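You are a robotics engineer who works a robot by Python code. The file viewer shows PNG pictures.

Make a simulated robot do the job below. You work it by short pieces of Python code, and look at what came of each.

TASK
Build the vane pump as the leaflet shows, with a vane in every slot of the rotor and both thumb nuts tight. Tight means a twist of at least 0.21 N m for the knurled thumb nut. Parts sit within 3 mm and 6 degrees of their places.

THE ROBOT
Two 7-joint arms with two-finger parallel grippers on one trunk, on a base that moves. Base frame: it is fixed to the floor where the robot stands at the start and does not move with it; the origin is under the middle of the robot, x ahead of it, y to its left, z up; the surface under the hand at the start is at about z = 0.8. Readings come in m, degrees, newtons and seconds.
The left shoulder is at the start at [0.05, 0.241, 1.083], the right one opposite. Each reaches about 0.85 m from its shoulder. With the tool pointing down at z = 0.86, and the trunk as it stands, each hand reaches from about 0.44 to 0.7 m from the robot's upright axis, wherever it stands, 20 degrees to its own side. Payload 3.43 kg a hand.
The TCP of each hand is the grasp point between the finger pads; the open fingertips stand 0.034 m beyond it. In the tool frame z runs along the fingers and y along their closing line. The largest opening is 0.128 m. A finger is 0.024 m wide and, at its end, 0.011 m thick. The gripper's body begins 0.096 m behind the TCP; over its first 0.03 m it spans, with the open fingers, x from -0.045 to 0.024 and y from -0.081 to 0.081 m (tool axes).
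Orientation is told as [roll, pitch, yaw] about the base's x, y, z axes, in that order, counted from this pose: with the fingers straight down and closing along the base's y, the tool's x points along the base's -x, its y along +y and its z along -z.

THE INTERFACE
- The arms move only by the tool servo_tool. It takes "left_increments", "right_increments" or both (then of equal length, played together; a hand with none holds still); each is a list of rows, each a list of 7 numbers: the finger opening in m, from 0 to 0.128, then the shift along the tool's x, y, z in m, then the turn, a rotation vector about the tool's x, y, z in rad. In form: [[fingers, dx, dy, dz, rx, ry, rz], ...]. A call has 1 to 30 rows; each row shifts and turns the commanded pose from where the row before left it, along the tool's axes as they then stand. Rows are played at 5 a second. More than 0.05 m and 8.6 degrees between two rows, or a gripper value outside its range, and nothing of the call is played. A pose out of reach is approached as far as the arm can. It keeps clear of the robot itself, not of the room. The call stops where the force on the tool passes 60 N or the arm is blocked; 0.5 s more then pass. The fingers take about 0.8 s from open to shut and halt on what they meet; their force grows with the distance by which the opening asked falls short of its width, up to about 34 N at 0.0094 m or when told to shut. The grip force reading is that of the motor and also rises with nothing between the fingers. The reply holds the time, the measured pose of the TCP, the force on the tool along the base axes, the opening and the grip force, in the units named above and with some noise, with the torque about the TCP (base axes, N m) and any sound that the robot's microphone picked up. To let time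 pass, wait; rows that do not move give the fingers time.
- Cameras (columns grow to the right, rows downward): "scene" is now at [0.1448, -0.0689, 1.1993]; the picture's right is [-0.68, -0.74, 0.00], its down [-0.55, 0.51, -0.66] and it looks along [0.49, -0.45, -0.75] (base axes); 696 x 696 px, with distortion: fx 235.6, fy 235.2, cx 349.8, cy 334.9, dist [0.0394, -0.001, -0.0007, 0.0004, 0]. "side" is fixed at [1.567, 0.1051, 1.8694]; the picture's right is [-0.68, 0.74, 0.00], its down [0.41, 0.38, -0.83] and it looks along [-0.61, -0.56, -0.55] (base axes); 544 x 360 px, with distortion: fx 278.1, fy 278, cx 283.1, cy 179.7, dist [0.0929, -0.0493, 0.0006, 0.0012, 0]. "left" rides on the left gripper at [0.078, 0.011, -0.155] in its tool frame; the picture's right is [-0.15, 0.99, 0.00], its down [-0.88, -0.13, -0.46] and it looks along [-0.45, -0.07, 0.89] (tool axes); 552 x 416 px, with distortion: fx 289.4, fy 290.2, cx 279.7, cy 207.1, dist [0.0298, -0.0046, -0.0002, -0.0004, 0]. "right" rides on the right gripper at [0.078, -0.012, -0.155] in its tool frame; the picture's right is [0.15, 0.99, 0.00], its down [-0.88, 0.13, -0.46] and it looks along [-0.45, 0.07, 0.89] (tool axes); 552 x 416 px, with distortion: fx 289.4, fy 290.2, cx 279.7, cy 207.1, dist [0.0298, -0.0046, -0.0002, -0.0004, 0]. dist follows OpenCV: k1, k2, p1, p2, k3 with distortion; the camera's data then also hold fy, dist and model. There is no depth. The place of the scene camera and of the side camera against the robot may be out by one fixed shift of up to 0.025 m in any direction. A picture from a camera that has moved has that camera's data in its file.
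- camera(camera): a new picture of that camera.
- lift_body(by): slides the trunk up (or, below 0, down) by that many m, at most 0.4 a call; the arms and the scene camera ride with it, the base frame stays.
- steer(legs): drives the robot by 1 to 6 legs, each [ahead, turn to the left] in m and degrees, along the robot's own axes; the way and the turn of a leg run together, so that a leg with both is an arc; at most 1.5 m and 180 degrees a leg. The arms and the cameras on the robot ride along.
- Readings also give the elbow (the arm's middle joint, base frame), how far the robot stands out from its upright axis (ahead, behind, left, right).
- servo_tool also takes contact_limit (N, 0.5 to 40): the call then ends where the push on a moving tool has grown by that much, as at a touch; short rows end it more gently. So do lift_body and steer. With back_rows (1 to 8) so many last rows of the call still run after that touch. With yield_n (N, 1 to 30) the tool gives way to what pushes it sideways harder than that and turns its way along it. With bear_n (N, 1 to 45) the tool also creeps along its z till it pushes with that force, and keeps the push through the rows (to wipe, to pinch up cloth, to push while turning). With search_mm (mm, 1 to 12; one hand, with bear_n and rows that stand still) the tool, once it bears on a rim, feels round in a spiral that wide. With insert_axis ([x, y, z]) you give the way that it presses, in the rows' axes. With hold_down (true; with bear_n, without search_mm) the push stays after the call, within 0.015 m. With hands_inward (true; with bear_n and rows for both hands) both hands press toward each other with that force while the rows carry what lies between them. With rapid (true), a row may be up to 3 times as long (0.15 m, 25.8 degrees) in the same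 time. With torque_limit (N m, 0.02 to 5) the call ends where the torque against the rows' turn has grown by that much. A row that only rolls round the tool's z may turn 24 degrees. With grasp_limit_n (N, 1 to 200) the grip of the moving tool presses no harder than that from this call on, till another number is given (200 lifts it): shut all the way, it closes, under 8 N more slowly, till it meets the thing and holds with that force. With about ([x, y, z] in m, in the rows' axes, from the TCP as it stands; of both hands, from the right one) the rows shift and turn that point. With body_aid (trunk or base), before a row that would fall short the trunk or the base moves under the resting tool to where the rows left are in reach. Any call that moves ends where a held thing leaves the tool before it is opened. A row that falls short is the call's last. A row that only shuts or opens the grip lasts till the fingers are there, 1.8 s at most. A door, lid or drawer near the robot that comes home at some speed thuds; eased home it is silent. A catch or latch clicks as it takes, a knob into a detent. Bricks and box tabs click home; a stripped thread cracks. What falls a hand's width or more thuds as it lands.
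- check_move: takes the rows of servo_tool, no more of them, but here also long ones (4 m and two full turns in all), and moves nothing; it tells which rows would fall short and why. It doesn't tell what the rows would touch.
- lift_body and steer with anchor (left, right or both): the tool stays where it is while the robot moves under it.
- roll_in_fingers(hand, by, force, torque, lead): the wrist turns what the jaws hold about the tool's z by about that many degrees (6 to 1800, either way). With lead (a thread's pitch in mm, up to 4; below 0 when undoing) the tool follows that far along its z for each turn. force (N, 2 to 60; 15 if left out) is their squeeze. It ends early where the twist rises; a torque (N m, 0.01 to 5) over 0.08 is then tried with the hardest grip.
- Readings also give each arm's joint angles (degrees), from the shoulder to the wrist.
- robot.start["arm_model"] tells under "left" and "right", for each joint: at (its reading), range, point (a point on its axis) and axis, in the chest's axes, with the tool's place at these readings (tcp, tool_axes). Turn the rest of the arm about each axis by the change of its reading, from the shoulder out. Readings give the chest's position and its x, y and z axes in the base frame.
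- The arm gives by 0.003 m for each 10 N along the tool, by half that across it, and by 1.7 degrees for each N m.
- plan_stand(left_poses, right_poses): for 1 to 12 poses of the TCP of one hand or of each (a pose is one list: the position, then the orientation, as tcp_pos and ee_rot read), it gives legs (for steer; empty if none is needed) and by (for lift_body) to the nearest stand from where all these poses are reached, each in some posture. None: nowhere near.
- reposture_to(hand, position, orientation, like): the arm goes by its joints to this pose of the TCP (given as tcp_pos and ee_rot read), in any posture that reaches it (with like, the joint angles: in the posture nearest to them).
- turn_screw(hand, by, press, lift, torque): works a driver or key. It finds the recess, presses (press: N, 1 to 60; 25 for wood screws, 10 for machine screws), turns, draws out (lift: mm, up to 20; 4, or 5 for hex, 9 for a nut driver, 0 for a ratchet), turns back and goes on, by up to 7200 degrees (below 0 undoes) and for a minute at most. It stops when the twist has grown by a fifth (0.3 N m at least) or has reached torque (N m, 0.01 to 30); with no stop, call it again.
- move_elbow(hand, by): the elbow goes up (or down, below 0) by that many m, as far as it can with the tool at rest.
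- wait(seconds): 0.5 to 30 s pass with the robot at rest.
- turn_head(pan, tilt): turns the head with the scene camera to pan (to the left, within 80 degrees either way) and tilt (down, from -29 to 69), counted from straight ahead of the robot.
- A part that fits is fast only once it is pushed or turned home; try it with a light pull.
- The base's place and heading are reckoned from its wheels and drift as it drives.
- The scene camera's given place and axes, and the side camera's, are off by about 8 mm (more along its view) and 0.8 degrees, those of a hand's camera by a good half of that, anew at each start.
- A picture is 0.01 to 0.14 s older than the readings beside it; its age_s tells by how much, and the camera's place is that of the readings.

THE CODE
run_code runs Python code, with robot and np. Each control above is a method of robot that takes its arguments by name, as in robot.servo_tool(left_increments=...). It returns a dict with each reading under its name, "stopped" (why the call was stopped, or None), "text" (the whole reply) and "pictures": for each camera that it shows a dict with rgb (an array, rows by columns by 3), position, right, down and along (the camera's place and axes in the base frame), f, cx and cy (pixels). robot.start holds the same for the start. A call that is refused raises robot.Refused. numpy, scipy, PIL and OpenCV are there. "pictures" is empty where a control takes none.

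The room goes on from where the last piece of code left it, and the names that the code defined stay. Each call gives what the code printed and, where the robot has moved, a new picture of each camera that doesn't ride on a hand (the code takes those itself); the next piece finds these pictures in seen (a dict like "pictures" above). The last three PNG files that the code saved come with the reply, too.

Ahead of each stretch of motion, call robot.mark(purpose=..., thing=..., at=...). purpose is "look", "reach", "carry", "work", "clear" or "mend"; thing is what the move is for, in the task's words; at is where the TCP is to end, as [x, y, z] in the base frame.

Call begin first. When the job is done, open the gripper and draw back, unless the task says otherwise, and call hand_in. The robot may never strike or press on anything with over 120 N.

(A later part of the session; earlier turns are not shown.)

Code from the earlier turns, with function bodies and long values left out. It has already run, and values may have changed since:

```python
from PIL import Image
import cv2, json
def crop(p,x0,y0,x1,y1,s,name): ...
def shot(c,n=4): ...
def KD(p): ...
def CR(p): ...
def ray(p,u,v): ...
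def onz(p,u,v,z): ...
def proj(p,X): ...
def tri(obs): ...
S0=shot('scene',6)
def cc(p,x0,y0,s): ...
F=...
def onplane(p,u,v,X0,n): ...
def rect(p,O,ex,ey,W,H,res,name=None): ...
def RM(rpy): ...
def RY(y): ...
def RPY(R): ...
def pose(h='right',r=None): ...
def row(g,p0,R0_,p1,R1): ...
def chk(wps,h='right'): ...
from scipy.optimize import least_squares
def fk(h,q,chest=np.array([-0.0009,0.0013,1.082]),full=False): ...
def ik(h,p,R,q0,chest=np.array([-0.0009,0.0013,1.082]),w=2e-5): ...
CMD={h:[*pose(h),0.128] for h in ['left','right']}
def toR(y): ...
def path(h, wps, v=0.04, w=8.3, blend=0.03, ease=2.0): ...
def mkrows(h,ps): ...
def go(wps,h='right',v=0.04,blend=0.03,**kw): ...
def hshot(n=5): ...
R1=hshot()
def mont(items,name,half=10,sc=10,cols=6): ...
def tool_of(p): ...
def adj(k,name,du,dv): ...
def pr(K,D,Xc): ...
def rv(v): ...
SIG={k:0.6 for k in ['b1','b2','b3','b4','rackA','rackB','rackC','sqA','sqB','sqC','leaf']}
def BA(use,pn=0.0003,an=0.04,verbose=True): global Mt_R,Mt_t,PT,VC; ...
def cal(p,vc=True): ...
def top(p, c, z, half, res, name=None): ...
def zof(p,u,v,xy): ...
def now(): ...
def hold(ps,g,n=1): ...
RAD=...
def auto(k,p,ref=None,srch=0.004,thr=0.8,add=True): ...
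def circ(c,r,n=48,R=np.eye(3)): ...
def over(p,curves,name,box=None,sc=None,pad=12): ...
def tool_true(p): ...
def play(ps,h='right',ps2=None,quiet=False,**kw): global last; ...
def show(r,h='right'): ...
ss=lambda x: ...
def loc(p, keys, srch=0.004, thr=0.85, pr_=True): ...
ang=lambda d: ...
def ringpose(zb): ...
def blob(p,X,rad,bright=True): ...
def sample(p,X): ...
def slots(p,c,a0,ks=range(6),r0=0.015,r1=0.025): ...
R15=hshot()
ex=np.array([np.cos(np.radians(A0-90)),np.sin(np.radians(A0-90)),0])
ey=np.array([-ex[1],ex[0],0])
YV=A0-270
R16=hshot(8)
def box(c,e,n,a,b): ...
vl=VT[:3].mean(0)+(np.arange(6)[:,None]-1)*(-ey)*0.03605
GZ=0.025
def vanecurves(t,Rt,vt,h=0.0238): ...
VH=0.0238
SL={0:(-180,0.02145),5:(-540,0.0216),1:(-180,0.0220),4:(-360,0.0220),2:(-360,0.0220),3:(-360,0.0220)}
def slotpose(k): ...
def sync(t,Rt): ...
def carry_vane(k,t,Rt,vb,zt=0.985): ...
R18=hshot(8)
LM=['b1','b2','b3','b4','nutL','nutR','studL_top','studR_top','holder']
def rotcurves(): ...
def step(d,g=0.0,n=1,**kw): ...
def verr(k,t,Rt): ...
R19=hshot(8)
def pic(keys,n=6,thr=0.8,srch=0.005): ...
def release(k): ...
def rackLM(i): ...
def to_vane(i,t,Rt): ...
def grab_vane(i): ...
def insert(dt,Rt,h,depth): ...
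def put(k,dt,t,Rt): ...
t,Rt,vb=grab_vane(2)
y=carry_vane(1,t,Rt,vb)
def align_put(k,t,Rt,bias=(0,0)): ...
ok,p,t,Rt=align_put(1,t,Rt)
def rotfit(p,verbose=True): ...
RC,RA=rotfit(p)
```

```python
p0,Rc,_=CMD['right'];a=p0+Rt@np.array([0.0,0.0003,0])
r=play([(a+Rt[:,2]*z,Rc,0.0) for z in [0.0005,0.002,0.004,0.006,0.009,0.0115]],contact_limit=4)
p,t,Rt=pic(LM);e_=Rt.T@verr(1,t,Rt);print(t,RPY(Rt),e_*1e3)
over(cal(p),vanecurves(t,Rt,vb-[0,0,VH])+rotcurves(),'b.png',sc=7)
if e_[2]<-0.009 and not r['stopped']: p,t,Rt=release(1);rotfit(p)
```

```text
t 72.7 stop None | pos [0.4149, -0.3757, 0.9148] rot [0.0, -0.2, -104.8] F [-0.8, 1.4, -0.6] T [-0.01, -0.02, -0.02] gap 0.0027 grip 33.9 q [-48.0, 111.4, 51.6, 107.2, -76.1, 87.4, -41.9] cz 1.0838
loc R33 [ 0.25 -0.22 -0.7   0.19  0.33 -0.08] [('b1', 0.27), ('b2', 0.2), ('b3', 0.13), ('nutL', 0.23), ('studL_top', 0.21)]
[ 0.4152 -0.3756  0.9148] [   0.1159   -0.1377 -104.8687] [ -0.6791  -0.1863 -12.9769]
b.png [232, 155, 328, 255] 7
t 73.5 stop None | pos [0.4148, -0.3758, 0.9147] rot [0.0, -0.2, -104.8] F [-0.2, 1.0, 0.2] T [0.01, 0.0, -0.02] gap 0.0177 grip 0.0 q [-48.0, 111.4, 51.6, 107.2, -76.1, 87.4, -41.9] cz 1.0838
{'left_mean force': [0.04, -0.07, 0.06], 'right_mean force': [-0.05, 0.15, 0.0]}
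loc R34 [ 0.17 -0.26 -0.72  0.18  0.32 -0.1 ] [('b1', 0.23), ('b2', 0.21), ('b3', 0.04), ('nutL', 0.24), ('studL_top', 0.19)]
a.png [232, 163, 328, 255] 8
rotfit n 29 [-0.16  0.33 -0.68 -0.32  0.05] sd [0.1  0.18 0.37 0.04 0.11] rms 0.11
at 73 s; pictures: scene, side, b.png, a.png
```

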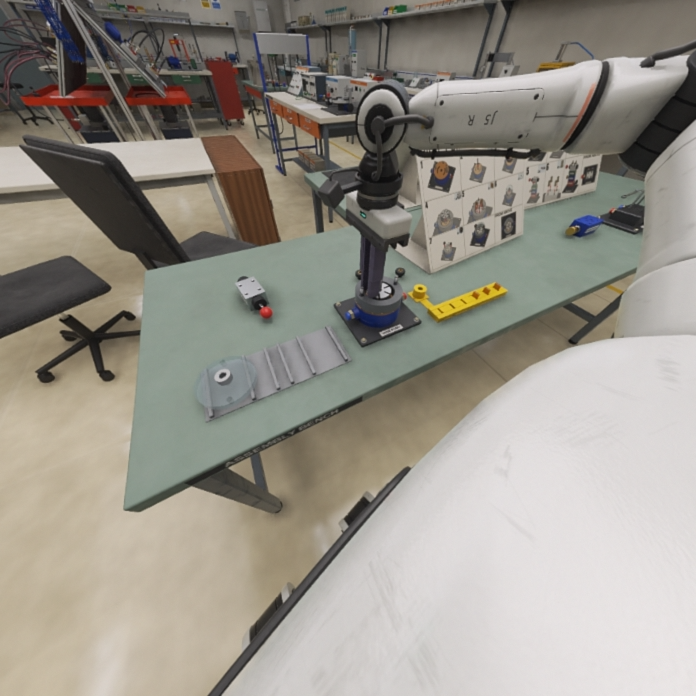

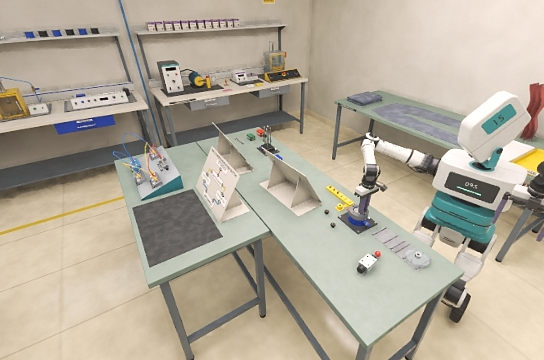

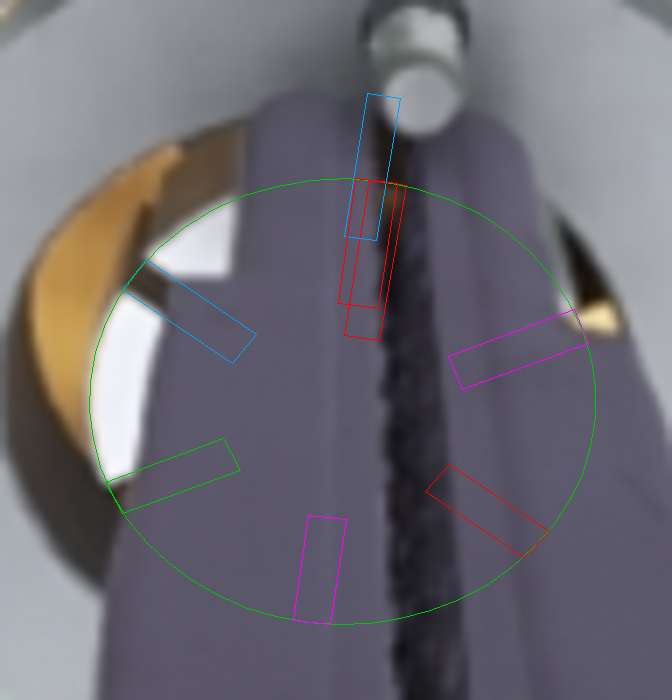

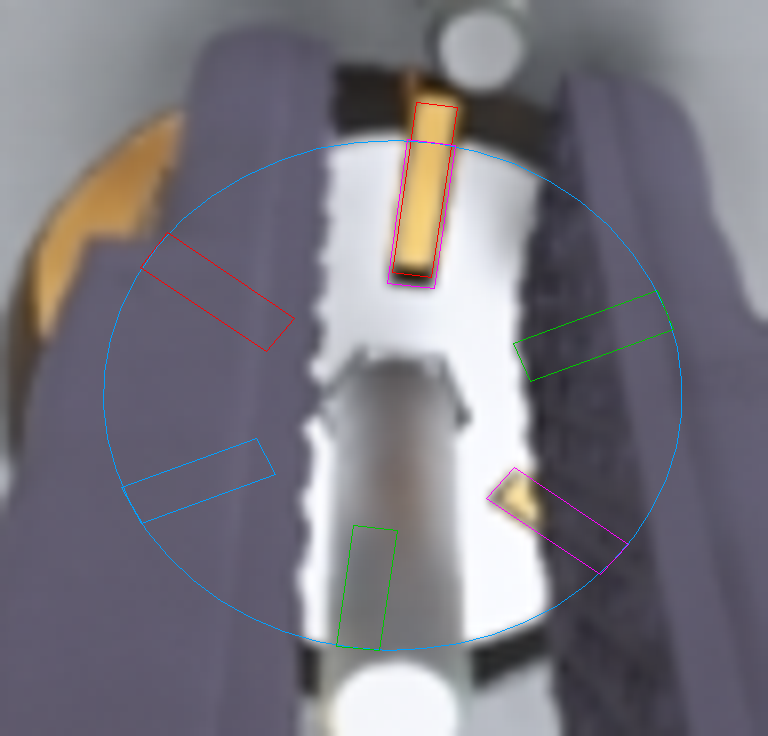

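```python
Sq=shot('scene',10);Sq['name']='S0';a=cc(cal(S0),400,110,6)
BL=onz(*a(190,978),0.802);BR=onz(*a(740,748),0.802);e=(BR-BL)/np.linalg.norm(BR-BL);TL=onplane(*a(92,210),BL,e);dn=BL-TL;Hh=np.linalg.norm(dn);dn/=Hh;Ww=np.linalg.norm(BR-BL);print(BL,BR,TL,Ww,Hh)
eL,dnL=e.copy(),dn.copy()
fa=TL+eL*Ww*1118/1369+dnL*Hh*832/988;print(fa)
def virt(t,R):
    q=dict(R1);q['position']=np.array(t)+R@Mt_t;q['right'],q['down'],q['along']=(R@Mt_R).T;return q
for i in [3,4]:
  for z in [0.90,0.94,0.98]:
    for yy in [-135,-145,-155,-165]:
        q=virt([*vl[i][:2],z],RY(yy));uv=proj(q,[fa,fa+eL*.01,fa+dnL*.01]);print(i,z,yy,uv[0].round(),'edge',round(281+(uv[0,0]-36)*.11),np.linalg.svd(uv[1:]-uv[0])[1].round(1))
uv=proj(cal(S0),[fa,fa+eL*.01,fa+dnL*.01]);print(np.linalg.svd(uv[1:]-uv[0])[1])
im=rect(cal(Sq),fa-eL*.05-dnL*.05,eL,dnL,.1,.1,.00012);Image.fromarray(np.clip(im*1.8,0,255).astype(np.uint8)).save('a.png')
```

```text
[ 0.4193 -0.6434  0.802 ] [ 0.3398 -1.0557  0.802 ] [ 0.5734 -0.6731  1.0647] 0.4199104624378648 0.3059696630619694
[ 0.3787 -0.9848  0.8435]
3 0.9 -135 [560. 377.] edge 339 [13.8  4.2]
3 0.9 -145 [622. 343.] edge 345 [16.   4.4]
3 0.9 -155 [689. 297.] edge 353 [19.1  4.8]
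3 0.9 -165 [761. 236.] edge 361 [23.3  5.4]
3 0.94 -135 [531. 344.] edge 335 [11.5  4. ]
3 0.94 -145 [584. 311.] edge 341 [13.2  4.2]
3 0.94 -155 [639. 268.] edge 347 [15.4  4.5]
3 0.94 -165 [697. 212.] edge 354 [18.5  5. ]
3 0.98 -135 [508. 318.] edge 333 [9.8 3.7]
3 0.98 -145 [554. 286.] edge 338 [11.1  4. ]
3 0.98 -155 [601. 246.] edge 343 [12.8  4.2]
3 0.98 -165 [648. 194.] edge 348 [15.1  4.6]
4 0.9 -135 [561. 357.] edge 339 [14.2  4.7]
4 0.9 -145 [619. 321.] edge 345 [16.4  5. ]
4 0.9 -155 [680. 273.] edge 352 [19.5  5.5]
4 0.9 -165 [744. 211.] edge 359 [23.7  6.1]
4 0.94 -135 [531. 325.] edge 335 [11.8  4.4]
4 0.94 -145 [580. 290.] edge 341 [13.4  4.7]
4 0.94 -155 [630. 246.] edge 346 [15.6  5.1]
4 0.94 -165 [680. 190.] edge 352 [18.6  5.6]
4 0.98 -135 [507. 299.] edge 333 [10.   4.2]
4 0.98 -145 [549. 267.] edge 337 [11.2  4.4]
4 0.98 -155 [591. 225.] edge 342 [12.9  4.7]
4 0.98 -165 [632. 174.] edge 347 [15.1  5.1]
[3.4136 1.9272]
at 73 s; pictures: a.png
```

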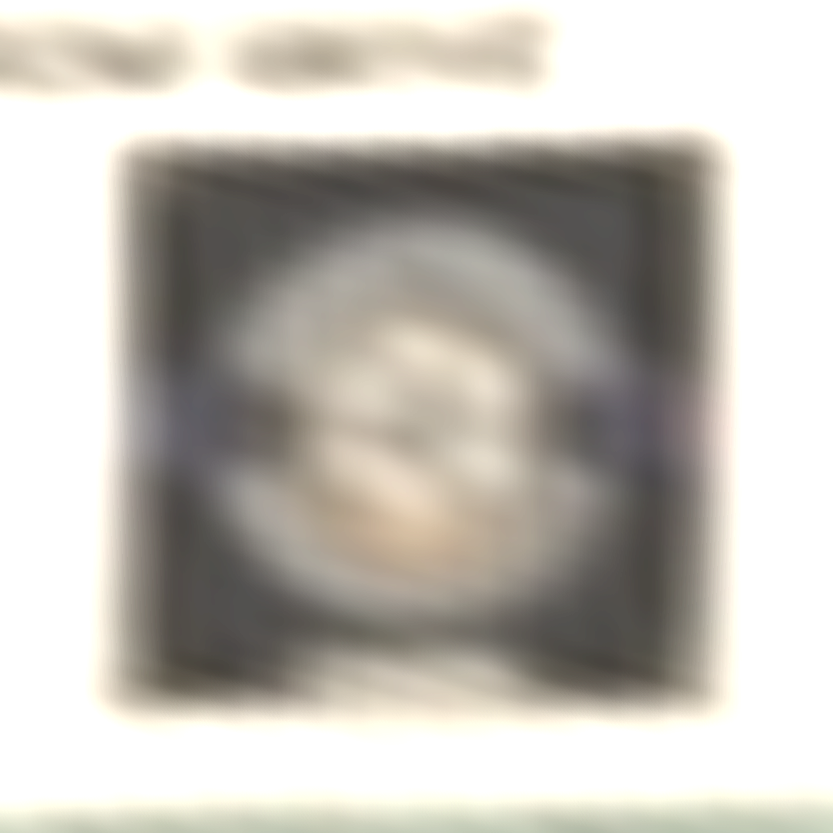

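```python
RC,RA=np.array([0.4093,-0.3984,0.8782]),15.7
left_v=[3,4,5]
def rackLM(i=None): return ['b2','holder','sqB','sqA','studR_top']+['vane%d'%j for j in left_v]
v=vl[5];sync(t,Rt)
ps=path('right',[((t[0],t[1],0.955),Rt,0.018,0.022),((t[0],t[1],0.982),-108,0.018,0.03),((v[0]+0.003,v[1]+0.004,0.955),-138,0.018)],blend=0.02)
tx=robot.check_move(right_increments=mkrows('right',ps))['text'];print(len(ps),tx);assert tx.startswith('every')
robot.mark(purpose='reach',thing='vane',at=[float(v[0]),float(v[1]),0.854])
play(ps);now()
RL=hshot(12);RL['name']='RL'
crop(RL,0,0,552,416,2.5,'a.png')
rect(cal(RL),fa-eL*.06-dnL*.06,eL,dnL,.12,.12,.00014,'b.png')
rect(cal(RL),TL,eL,dnL,Ww,Hh,.0003,'c.png');
```

```text
14 every row is in reach
t 76.8 stop None | pos [0.2596, -0.6814, 0.9552] rot [0.1, 0.4, -137.8] F [-0.3, 0.9, 0.1] T [-0.03, -0.01, 0.02] gap 0.0177 grip 0.1 q [-62.9, 79.6, 90.0, 78.2, -100.7, 114.8, -66.8] cz 1.0838
  tool [ 0.2609 -0.681   0.9539] [   0.33    0.27 -137.85] minus cmd mm [-0.53 -1.39 -1.1 ] deg [-0.06 -0.42  0.15]
at 77 s; pictures: scene, side, a.png, b.png, c.png
```

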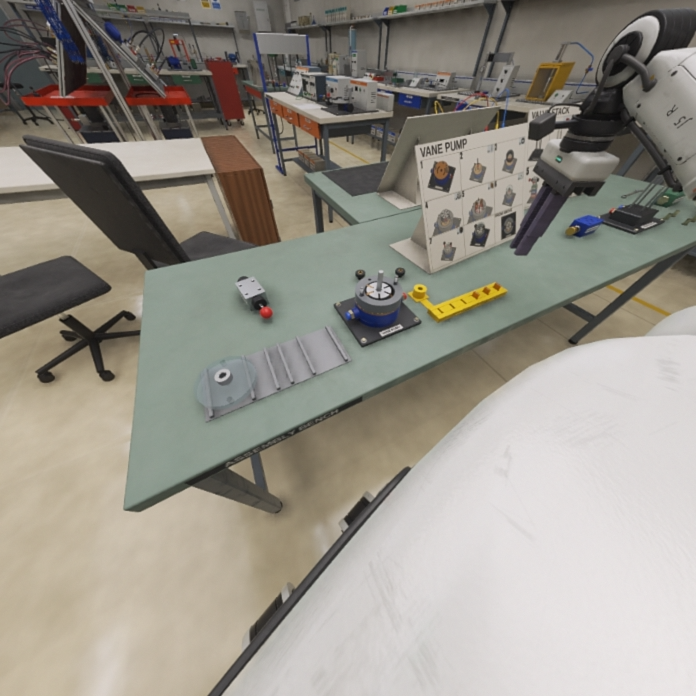

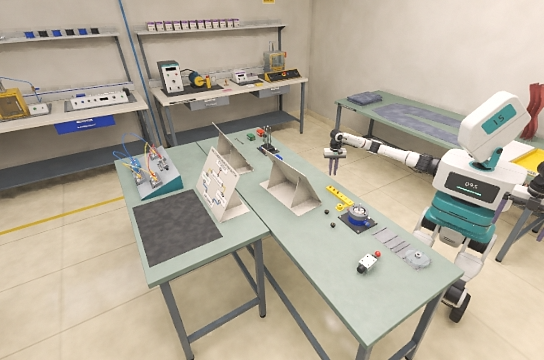

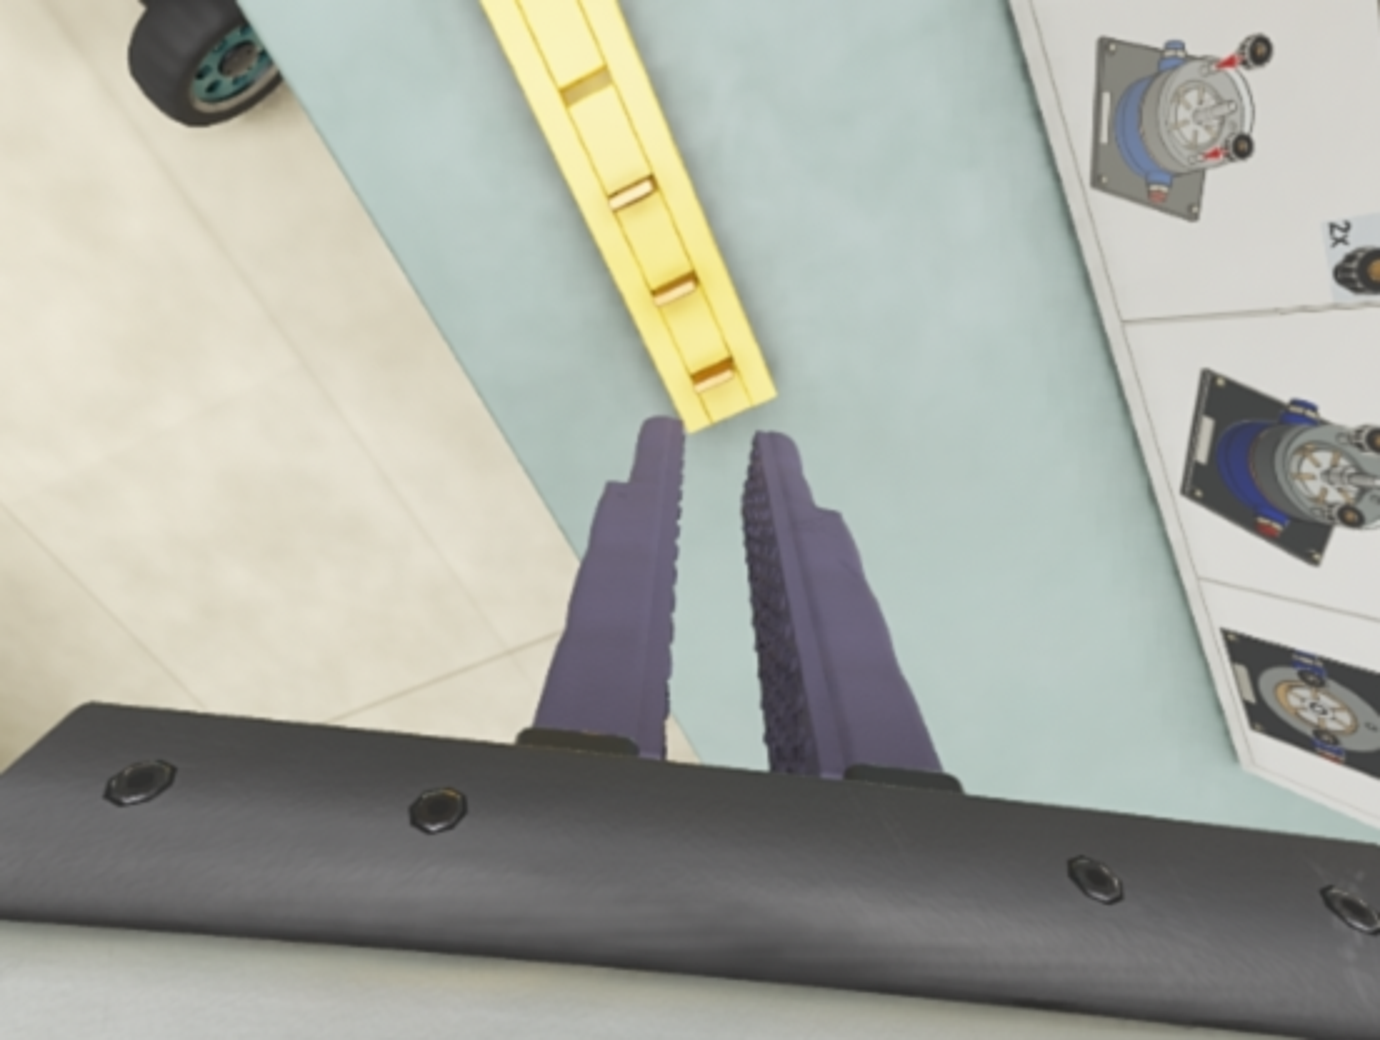

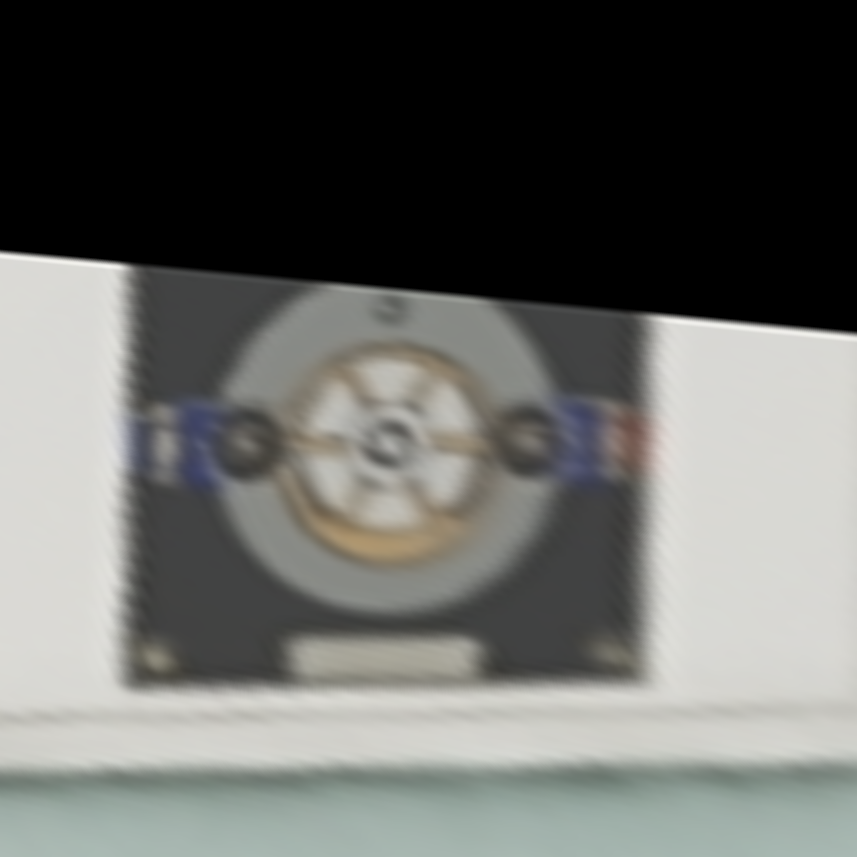

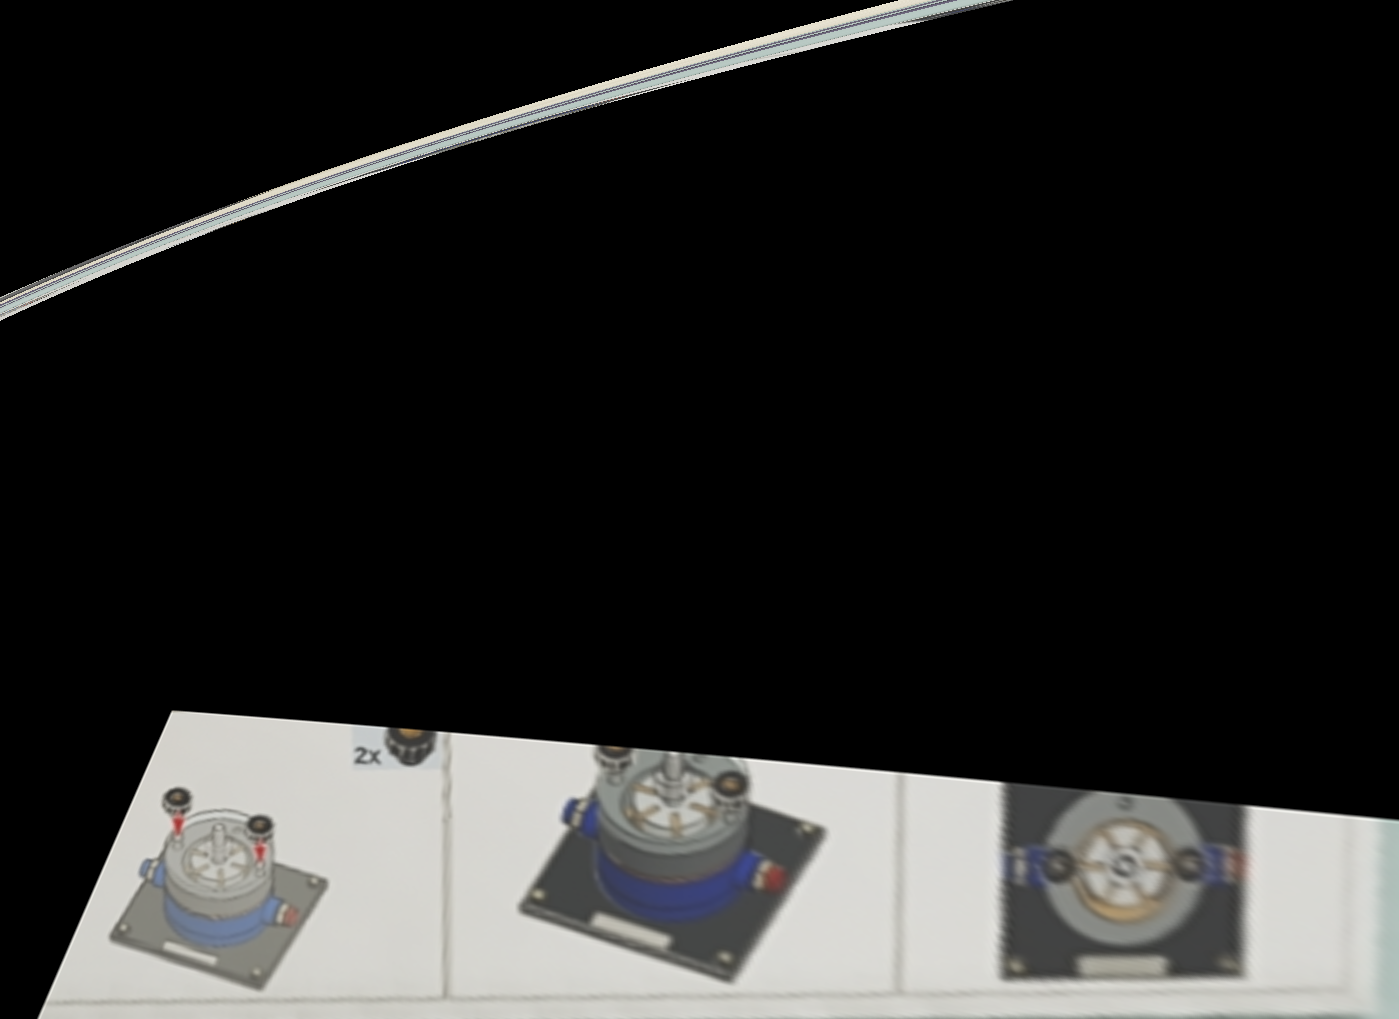

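```python
rect(cal(RL),TL+eL*0.165+dnL*0.215,eL,dnL,.075,.06,.00008,'b.png')
ps=path('right',[((v[0],v[1],0.89),YV+4,0.018),((v[0],v[1],0.872),YV,0.018,0.02)],blend=0.02)
tx=robot.check_move(right_increments=mkrows('right',ps))['text'];print(len(ps),tx);assert tx.startswith('every')
play(ps)
def vanefit(p,i):
    # the top face of vane i, from its edges
    q=cal(p);c=vl[i].copy()
    a=np.linspace(-.014,.014,281);b=np.linspace(-.008,.008,161)
    im=sample(q,c+a[:,None,None]*ex+b[None,:,None]*ey)
    ref=sample(cal(R16),vl[0]+a[40:-40,None,None]*ex+b[None,40:-40,None]*ey)
    Cc=cv2.matchTemplate(im.astype(np.float32),ref.astype(np.float32),cv2.TM_CCOEFF_NORMED);j,k=np.unravel_index(Cc.argmax(),Cc.shape)
    return Cc.max(),(j-40)*.1,(k-40)*.1
p,t,Rt=pic(rackLM());print(t,RPY(Rt),vanefit(p,5),(vl[5]-t)*1e3)
over(cal(p),[box(c,ex,ey,.0081,.00175) for c in vl[3:]],'c.png',sc=8)
```

```text
10 every row is in reach
t 79.3 stop None | pos [0.2576, -0.6835, 0.8715] rot [-0.2, -0.1, 165.1] F [0.6, -0.8, 0.2] T [-0.01, 0.01, -0.01] gap 0.0177 grip 0.1 q [-48.1, 73.5, 67.2, 81.0, -104.0, 105.7, -10.1] cz 1.0834
loc R35 [ 0.47  0.14  0.14  0.03 -0.04 -0.05] [('sqB', 0.17)]
[ 0.2573 -0.6817  0.8722] [  0.0683  -0.1368 164.9754] (np.float32(0.953498), np.float64(-0.2), np.float64(0.8)) [  1.0804  -1.8869 -42.7458]
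c.png [170, 140, 303, 201] 8
at 79 s; pictures: scene, side, b.png, c.png
```

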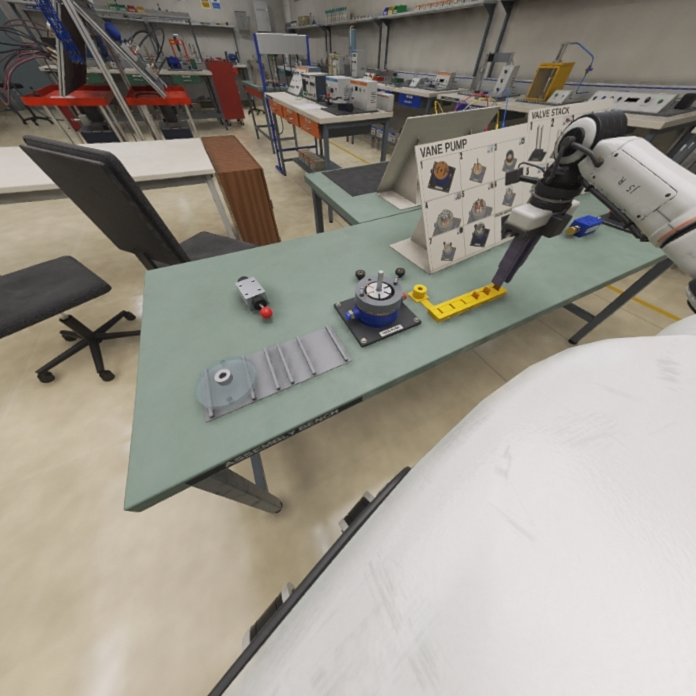

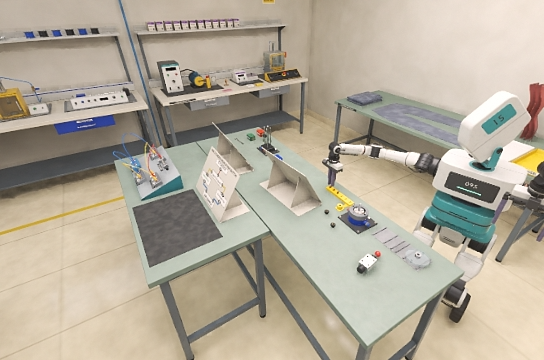

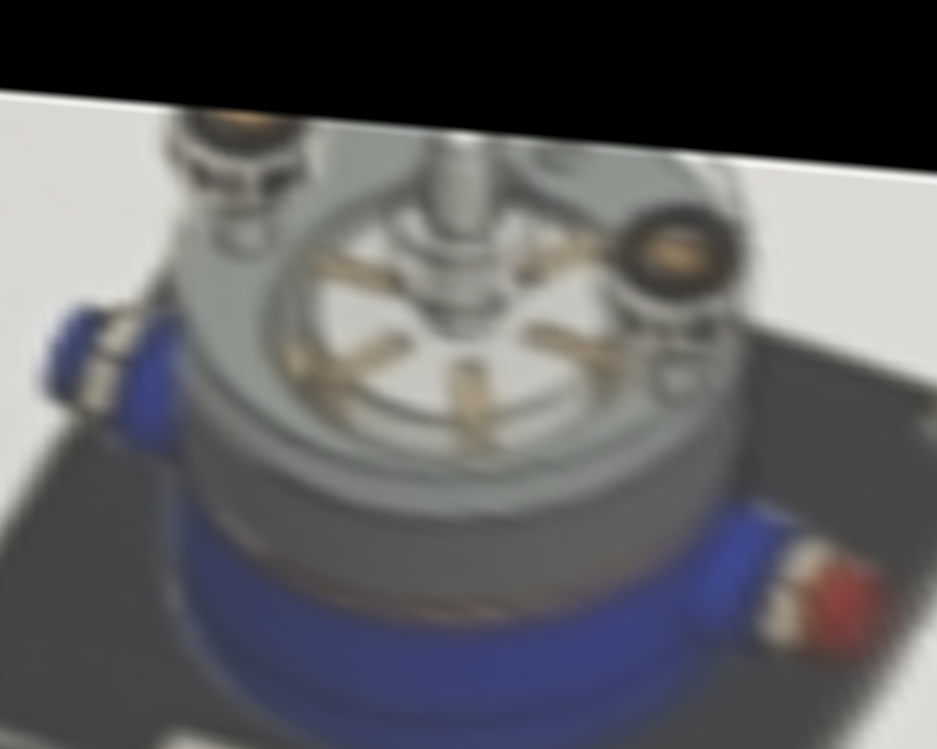

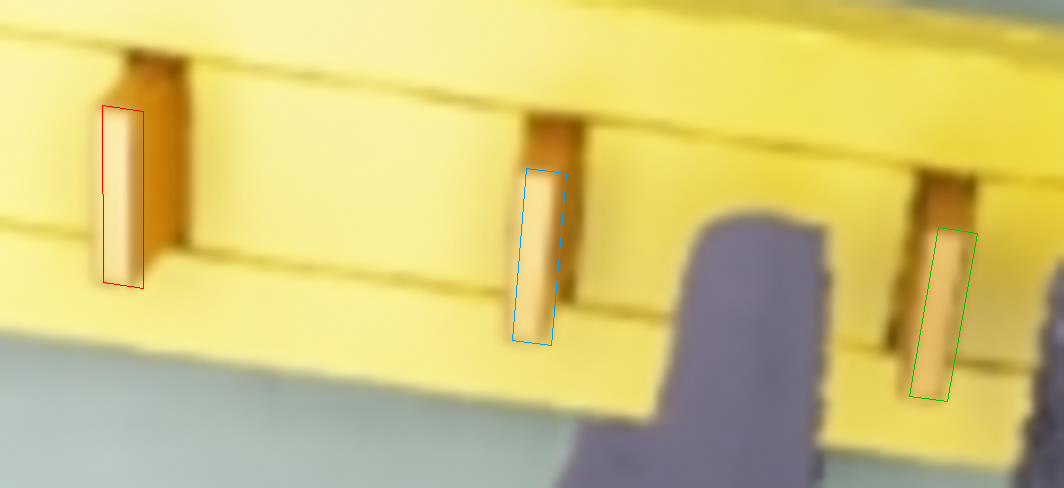

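```python
def shiftcam(p,d):
    c,R=VC[p['name']];VC[p['name']]=(c+d,R);return tool_true(p)
_,a_,b_=vanefit(p,5);t,Rt=shiftcam(p,-(ex*a_+ey*b_)*1e-3);R35=p
for k in ['vane3','vane4','holder','sqA','sqB','rk3','b2']:
    uv=proj(cal(p),PT[k])[0]
    if 12<uv[0]<540 and 12<uv[1]<280: F[k+'_']=[(p,*uv)];PT[k+'_']=PT[k];RAD[k+'_']=RAD.get(k,.006);SIG[k+'_']=0.3;print(k,uv)
def rackLM(i=None): return [k for k in ['holder_','sqA_','sqB_','rk3_','b2_']+['vane%d_'%j for j in left_v] if k in F]
def grab2(i,t,Rt):
    d=vl[i]-Rt[:,2]*GZ-t;print('hover',t,RPY(Rt),d*1e3);assert np.abs(d[:2]).max()<0.005
    p0,Rc,_=CMD['right'];ps=path('right',[(p0+d,Rc,0.014)],v=0.012)
    r=play(hold(ps,0.0,1));assert 0.002<r['right_finger_gap']<0.004
    left_v.remove(i)
    p,t,Rt=pic(rackLM());vt=Rt.T@(vl[i]-t);vb=Rt.T@(vl[i]-[0,0,VH]-t);print('grasp',t,RPY(Rt),vt*1e3)
    return t,Rt,np.array([vb[0]-0.00005,0,vb[2]])
t,Rt,vb=grab2(5,t,Rt)
SL[4]=(-540,0.0219)
y=carry_vane(4,t,Rt,vb,zt=0.975)
p,t,Rt=pic(LM);print(t,RPY(Rt),y,Rt.T@verr(4,t,Rt)*1e3)
RC,RA=rotfit(p);print(Rt.T@verr(4,t,Rt)*1e3)
over(cal(p),vanecurves(t,Rt,vb-[0,0,VH])+rotcurves(),'a.png',sc=10)
```

```text
vane3 [183.8302 164.5436]
vane4 [235.7856 172.0011]
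sqB [54.1639 41.1452]
hover [ 0.2573 -0.6825  0.8722] [  0.0683  -0.1368 164.9754] [  1.1645  -1.0492 -17.7458]
t 81.0 stop None | pos [0.2586, -0.6854, 0.8533] rot [-0.3, -0.2, 164.5] F [0.5, -0.2, 0.2] T [0.02, 0.0, -0.02] gap 0.0029 grip 34.3 q [-48.3, 73.0, 64.4, 80.7, -103.6, 102.7, -9.6] cz 1.0834
loc R36 [-0.65  1.53  1.02  0.11 -0.02  0.11] [('sqB_', 0.04), ('vane3_', 0.24), ('vane4_', 0.11)]
grasp [ 0.258  -0.6834  0.8542] [  0.0113  -0.097  164.3639] [ 0.4446  0.1264 24.6563]
18 every row is in reach
t 85.1 stop None | pos [0.404, -0.4205, 0.9315] rot [0.1, -0.3, 76.4] F [-0.4, -0.6, -0.2] T [0.01, 0.0, -0.02] gap 0.0029 grip 33.9 q [-46.7, 104.6, 55.1, 104.7, -78.3, 94.4, 130.1] cz 1.0836
  tool [ 0.4016 -0.4186  0.9309] [ 0.21 -0.18 76.36] minus cmd mm [-2.4   0.64  0.24] deg [0.23 0.16 0.66]
loc R37 [ 1.41 -0.35  1.25 -0.39 -0.03 -0.45] [('b2', 0.14), ('b3', 0.19), ('b4', 0.55), ('nutL', 0.37), ('studR_top', 0.45)]
[ 0.403  -0.4189  0.9321] [ 0.2018 -0.1615 76.3322] -284.3 [ 0.2024 -1.2111  5.4803]
rotfit n 42 [-0.09 -0.09  0.84 -0.23  0.26] sd [0.1  0.11 0.24 0.04 0.11] rms 0.07
[ 0.316  -1.4671  5.4791]
a.png [233, 154, 324, 241] 10
at 85 s; pictures: scene, side, a.png
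```

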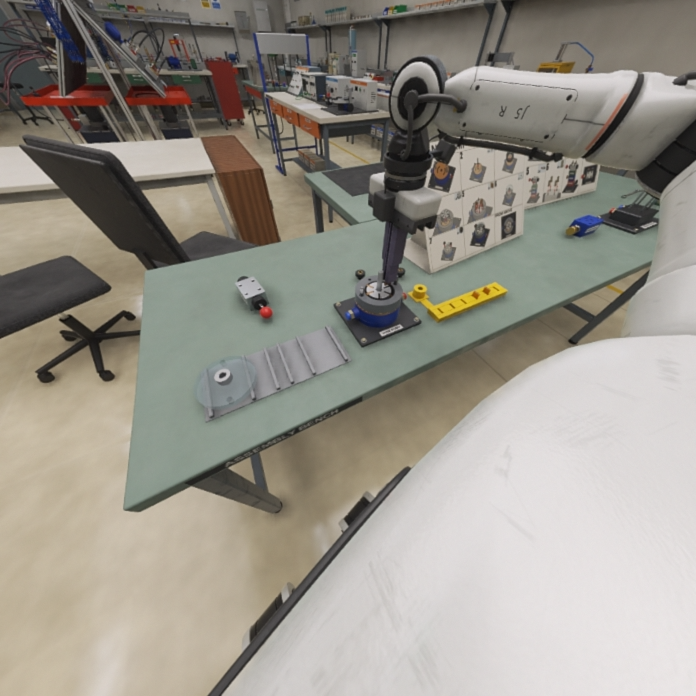

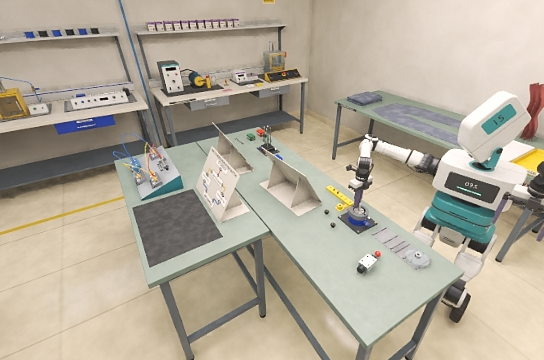

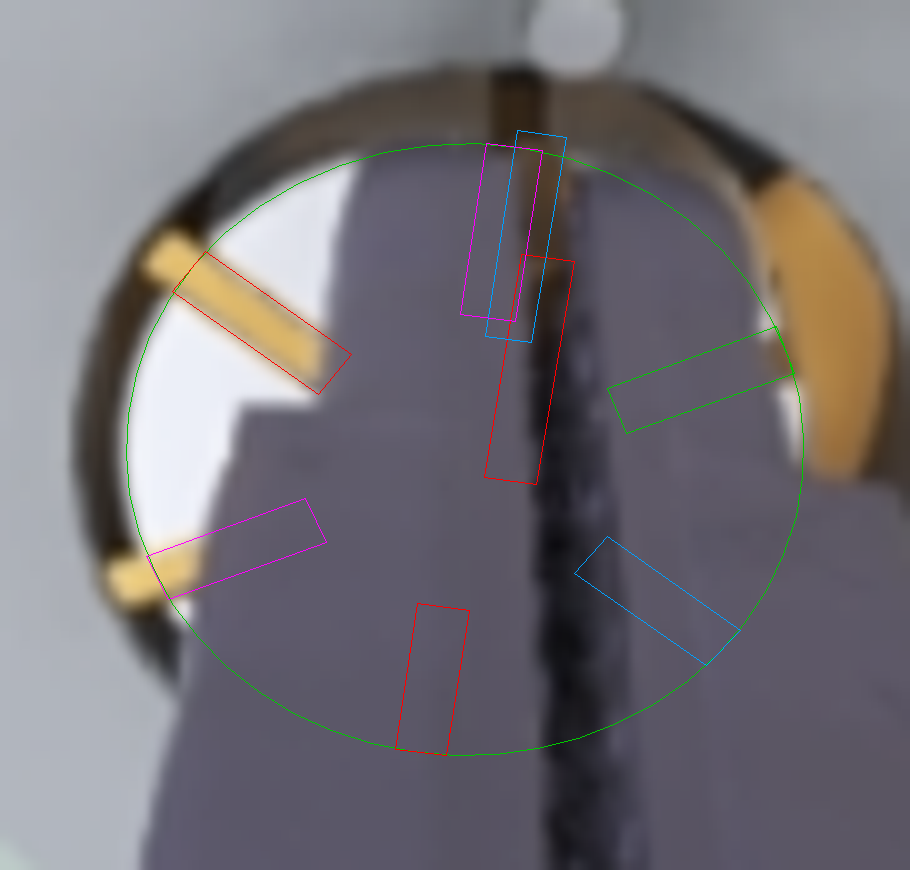

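```python
def insert(dt,Rt,h,depth):
    p0,Rc,_=CMD['right'];a=p0+Rt@np.array([dt[0],dt[1],0]);zs=[min(0.002,h*0.4)]
    while zs[-1]<h+depth-1e-6: zs.append(min(h+depth,zs[-1]+(0.002 if zs[-1]<h+0.003 else 0.0035)))
    return play([(a+Rt[:,2]*z,Rc,0.0) for z in zs],contact_limit=4.5)
RA-=0.5
ok,p,t,Rt=put(4,[0.3e-3,-1.05e-3],t,Rt)
```

```text
t 87.1 stop None | pos [0.4044, -0.4196, 0.9138] rot [0.0, -0.2, 75.9] F [-0.4, 0.1, 0.3] T [-0.02, 0.0, -0.02] gap 0.0029 grip 34.1 q [-45.3, 104.9, 50.1, 105.2, -78.8, 90.7, 130.5] cz 1.0835
loc R38 [ 1.38  1.15  0.69 -0.25  0.15 -0.27] [('b2', 0.41), ('b4', 0.55), ('nutL', 0.22), ('studR_top', 0.48)]
[ 0.4044 -0.4187  0.9139] [ 0.1446 -0.0877 75.7958] [  0.7161   0.0878 -12.792 ]
b.png [232, 154, 329, 253] 7
t 88.1 stop None | pos [0.4043, -0.4196, 0.9137] rot [0.0, -0.2, 75.9] F [0.2, 0.4, -0.2] T [-0.02, -0.01, -0.01] gap 0.0177 grip 0.1 q [-45.3, 104.9, 50.1, 105.2, -78.8, 90.7, 130.4] cz 1.0835
{'left_mean force': [-0.27, 0.23, 0.07], 'right_mean force': [-0.26, -0.19, -0.02]}
loc R39 [ 1.32  1.07  0.69 -0.23  0.1  -0.23] [('b2', 0.34), ('b4', 0.49), ('nutL', 0.19), ('studR_top', 0.39)]
a.png [232, 160, 329, 253] 8
at 88 s; pictures: scene, side, b.png, a.png
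```

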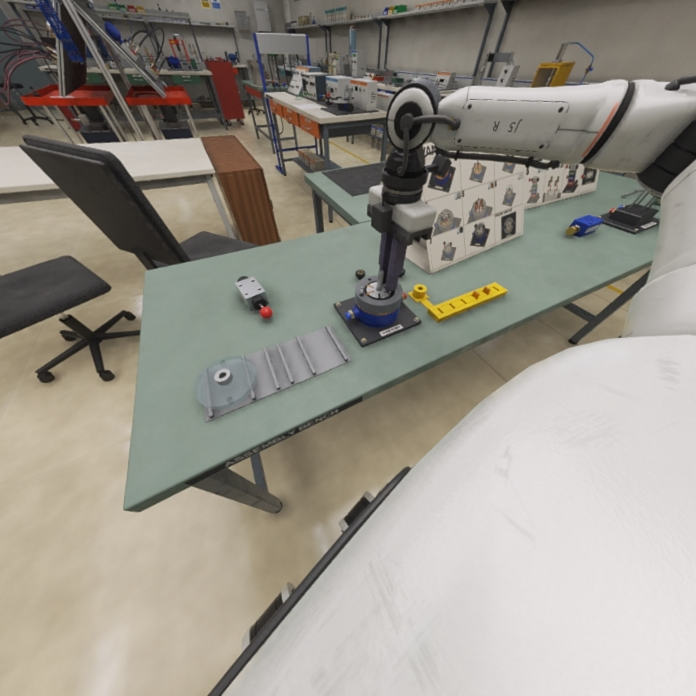

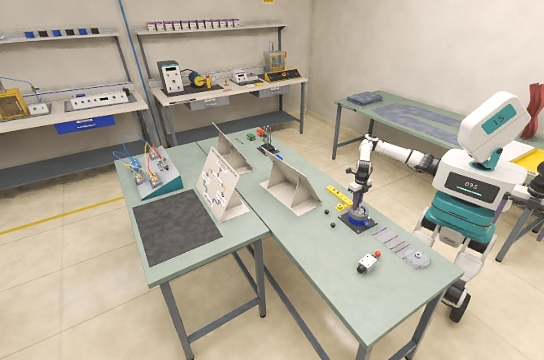

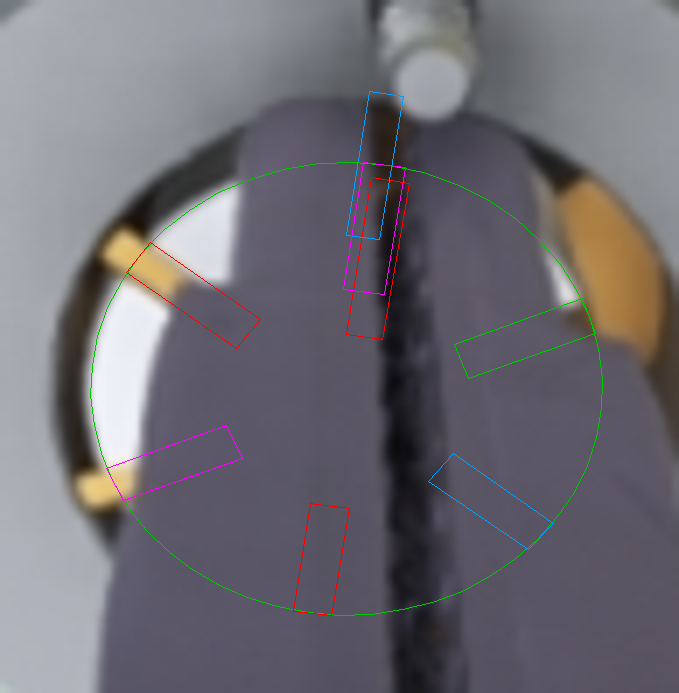

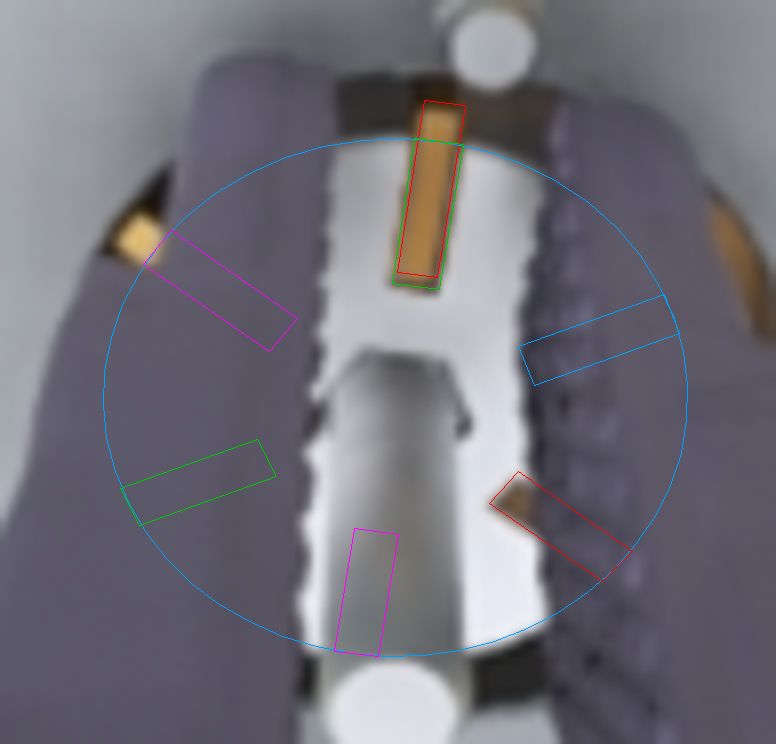

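```python
def to_vane(i,t,Rt,y0):
    v=vl[i];sync(t,Rt)
    ps=path('right',[((t[0],t[1],0.955),Rt,0.018,0.022),((t[0],t[1],0.978),y0+(YV-y0)*.08,0.018,0.03),((v[0]+0.02,v[1]+0.03,0.94),y0+(YV-y0)*.8,0.018),((v[0],v[1],0.872),YV,0.018,0.03)],blend=0.02)
    tx=robot.check_move(right_increments=mkrows('right',ps))['text'];print(len(ps),tx);assert tx.startswith('every')
    robot.mark(purpose='reach',thing='vane',at=[float(v[0]),float(v[1]),0.854])
    play(ps)
    p,t,Rt=pic(rackLM());sc_,a_,b_=vanefit(p,i);print('vanefit',sc_,a_,b_)
    over(cal(p),[box(c,ex,ey,.0081,.00175) for c in vl[3:5]],'c.png',sc=8)
    assert sc_>0.8 and abs(a_)<2.5 and abs(b_)<2.5
    t,Rt=shiftcam(p,-(ex*a_+ey*b_)*1e-3)
    for k in ['holder','sqA','sqB','rk3','rk2']:
        uv=proj(cal(p),PT[k])[0]
        if 12<uv[0]<540 and 12<uv[1]<280 and not(240<uv[0]<345 and uv[1]>155): F[k+'_']=[(p,*uv)];PT[k+'_']=PT[k];RAD[k+'_']=RAD.get(k,.006);SIG[k+'_']=0.3
    return t,Rt
def rackLM(i=None): return [k for k in ['holder_','sqA_','sqB_','rk3_','rk2_']+['vane%d_'%j for j in left_v] if k in F]
SL[2]=(-360,0.0219);SL[3]=(-360,0.0219)
t,Rt=to_vane(4,t,Rt,-284.2)
t,Rt,vb=grab2(4,t,Rt)
y=carry_vane(2,t,Rt,vb)
p,t,Rt=pic(LM);print(t,RPY(Rt),y,Rt.T@verr(2,t,Rt)*1e3)
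RC,RA=rotfit(p);print(Rt.T@verr(2,t,Rt)*1e3)
over(cal(p),vanecurves(t,Rt,vb-[0,0,VH])+rotcurves(),'a.png',sc=9)
```

```text
15 every row is in reach
t 91.6 stop None | pos [0.2699, -0.6505, 0.871] rot [-0.2, 0.4, 165.1] F [0.1, 0.2, 0.0] T [-0.01, -0.03, -0.02] gap 0.0177 grip 0.0 q [-47.3, 72.4, 65.8, 88.6, -102.6, 106.2, -3.2] cz 1.0835
loc R40 [ 0.65  0.4  -0.48 -0.01  0.    0.02] [('sqB_', 0.07), ('vane3_', 0.19)]
vanefit 0.96834624 0.1 -0.6000000000000001
c.png [218, 153, 300, 206] 8
hover [ 0.2694 -0.6491  0.8716] [ -0.1266   0.2852 165.0226] [ -1.6041   0.2284 -17.105 ]
t 93.4 stop None | pos [0.2659, -0.651, 0.8533] rot [-0.3, 0.4, 165.0] F [0.8, 1.4, -0.2] T [0.04, -0.02, 0.01] gap 0.0027 grip 33.6 q [-47.6, 71.2, 63.7, 88.8, -102.9, 103.6, -3.5] cz 1.0835
loc R41 [ 1.47  1.7   1.6   0.38 -0.27 -0.07] [('sqB_', 0.4), ('rk3_', 0.22), ('rk2_', 0.26), ('vane3_', 0.9)]
grasp [ 0.2673 -0.6498  0.8541] [ -0.081    0.2869 164.9213] [ 0.2508 -1.0083 24.6181]
18 right hand would fall short: row 6 (row 6: joint 1, 6 at its end (1 is at the shoulder); short by 0.011 m and 1.0 degrees; another posture of the arm reaches the last pose; with body_aid the robot looks for a place from which the rows are in reach)
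Traceback (most recent call last):
  File "code48", line 20, in <module>
    y=carry_vane(2,t,Rt,vb)
  File "code32", line 10, in carry_vane
    tx=robot.check_move(right_increments=mkrows('right',ps))['text'];print(len(ps),tx);assert tx.startswith('every')
                                                                                              ~~~~~~~~~~~~~^^^^^^^^^
AssertionError
at 93 s; pictures: scene, side, c.png
```

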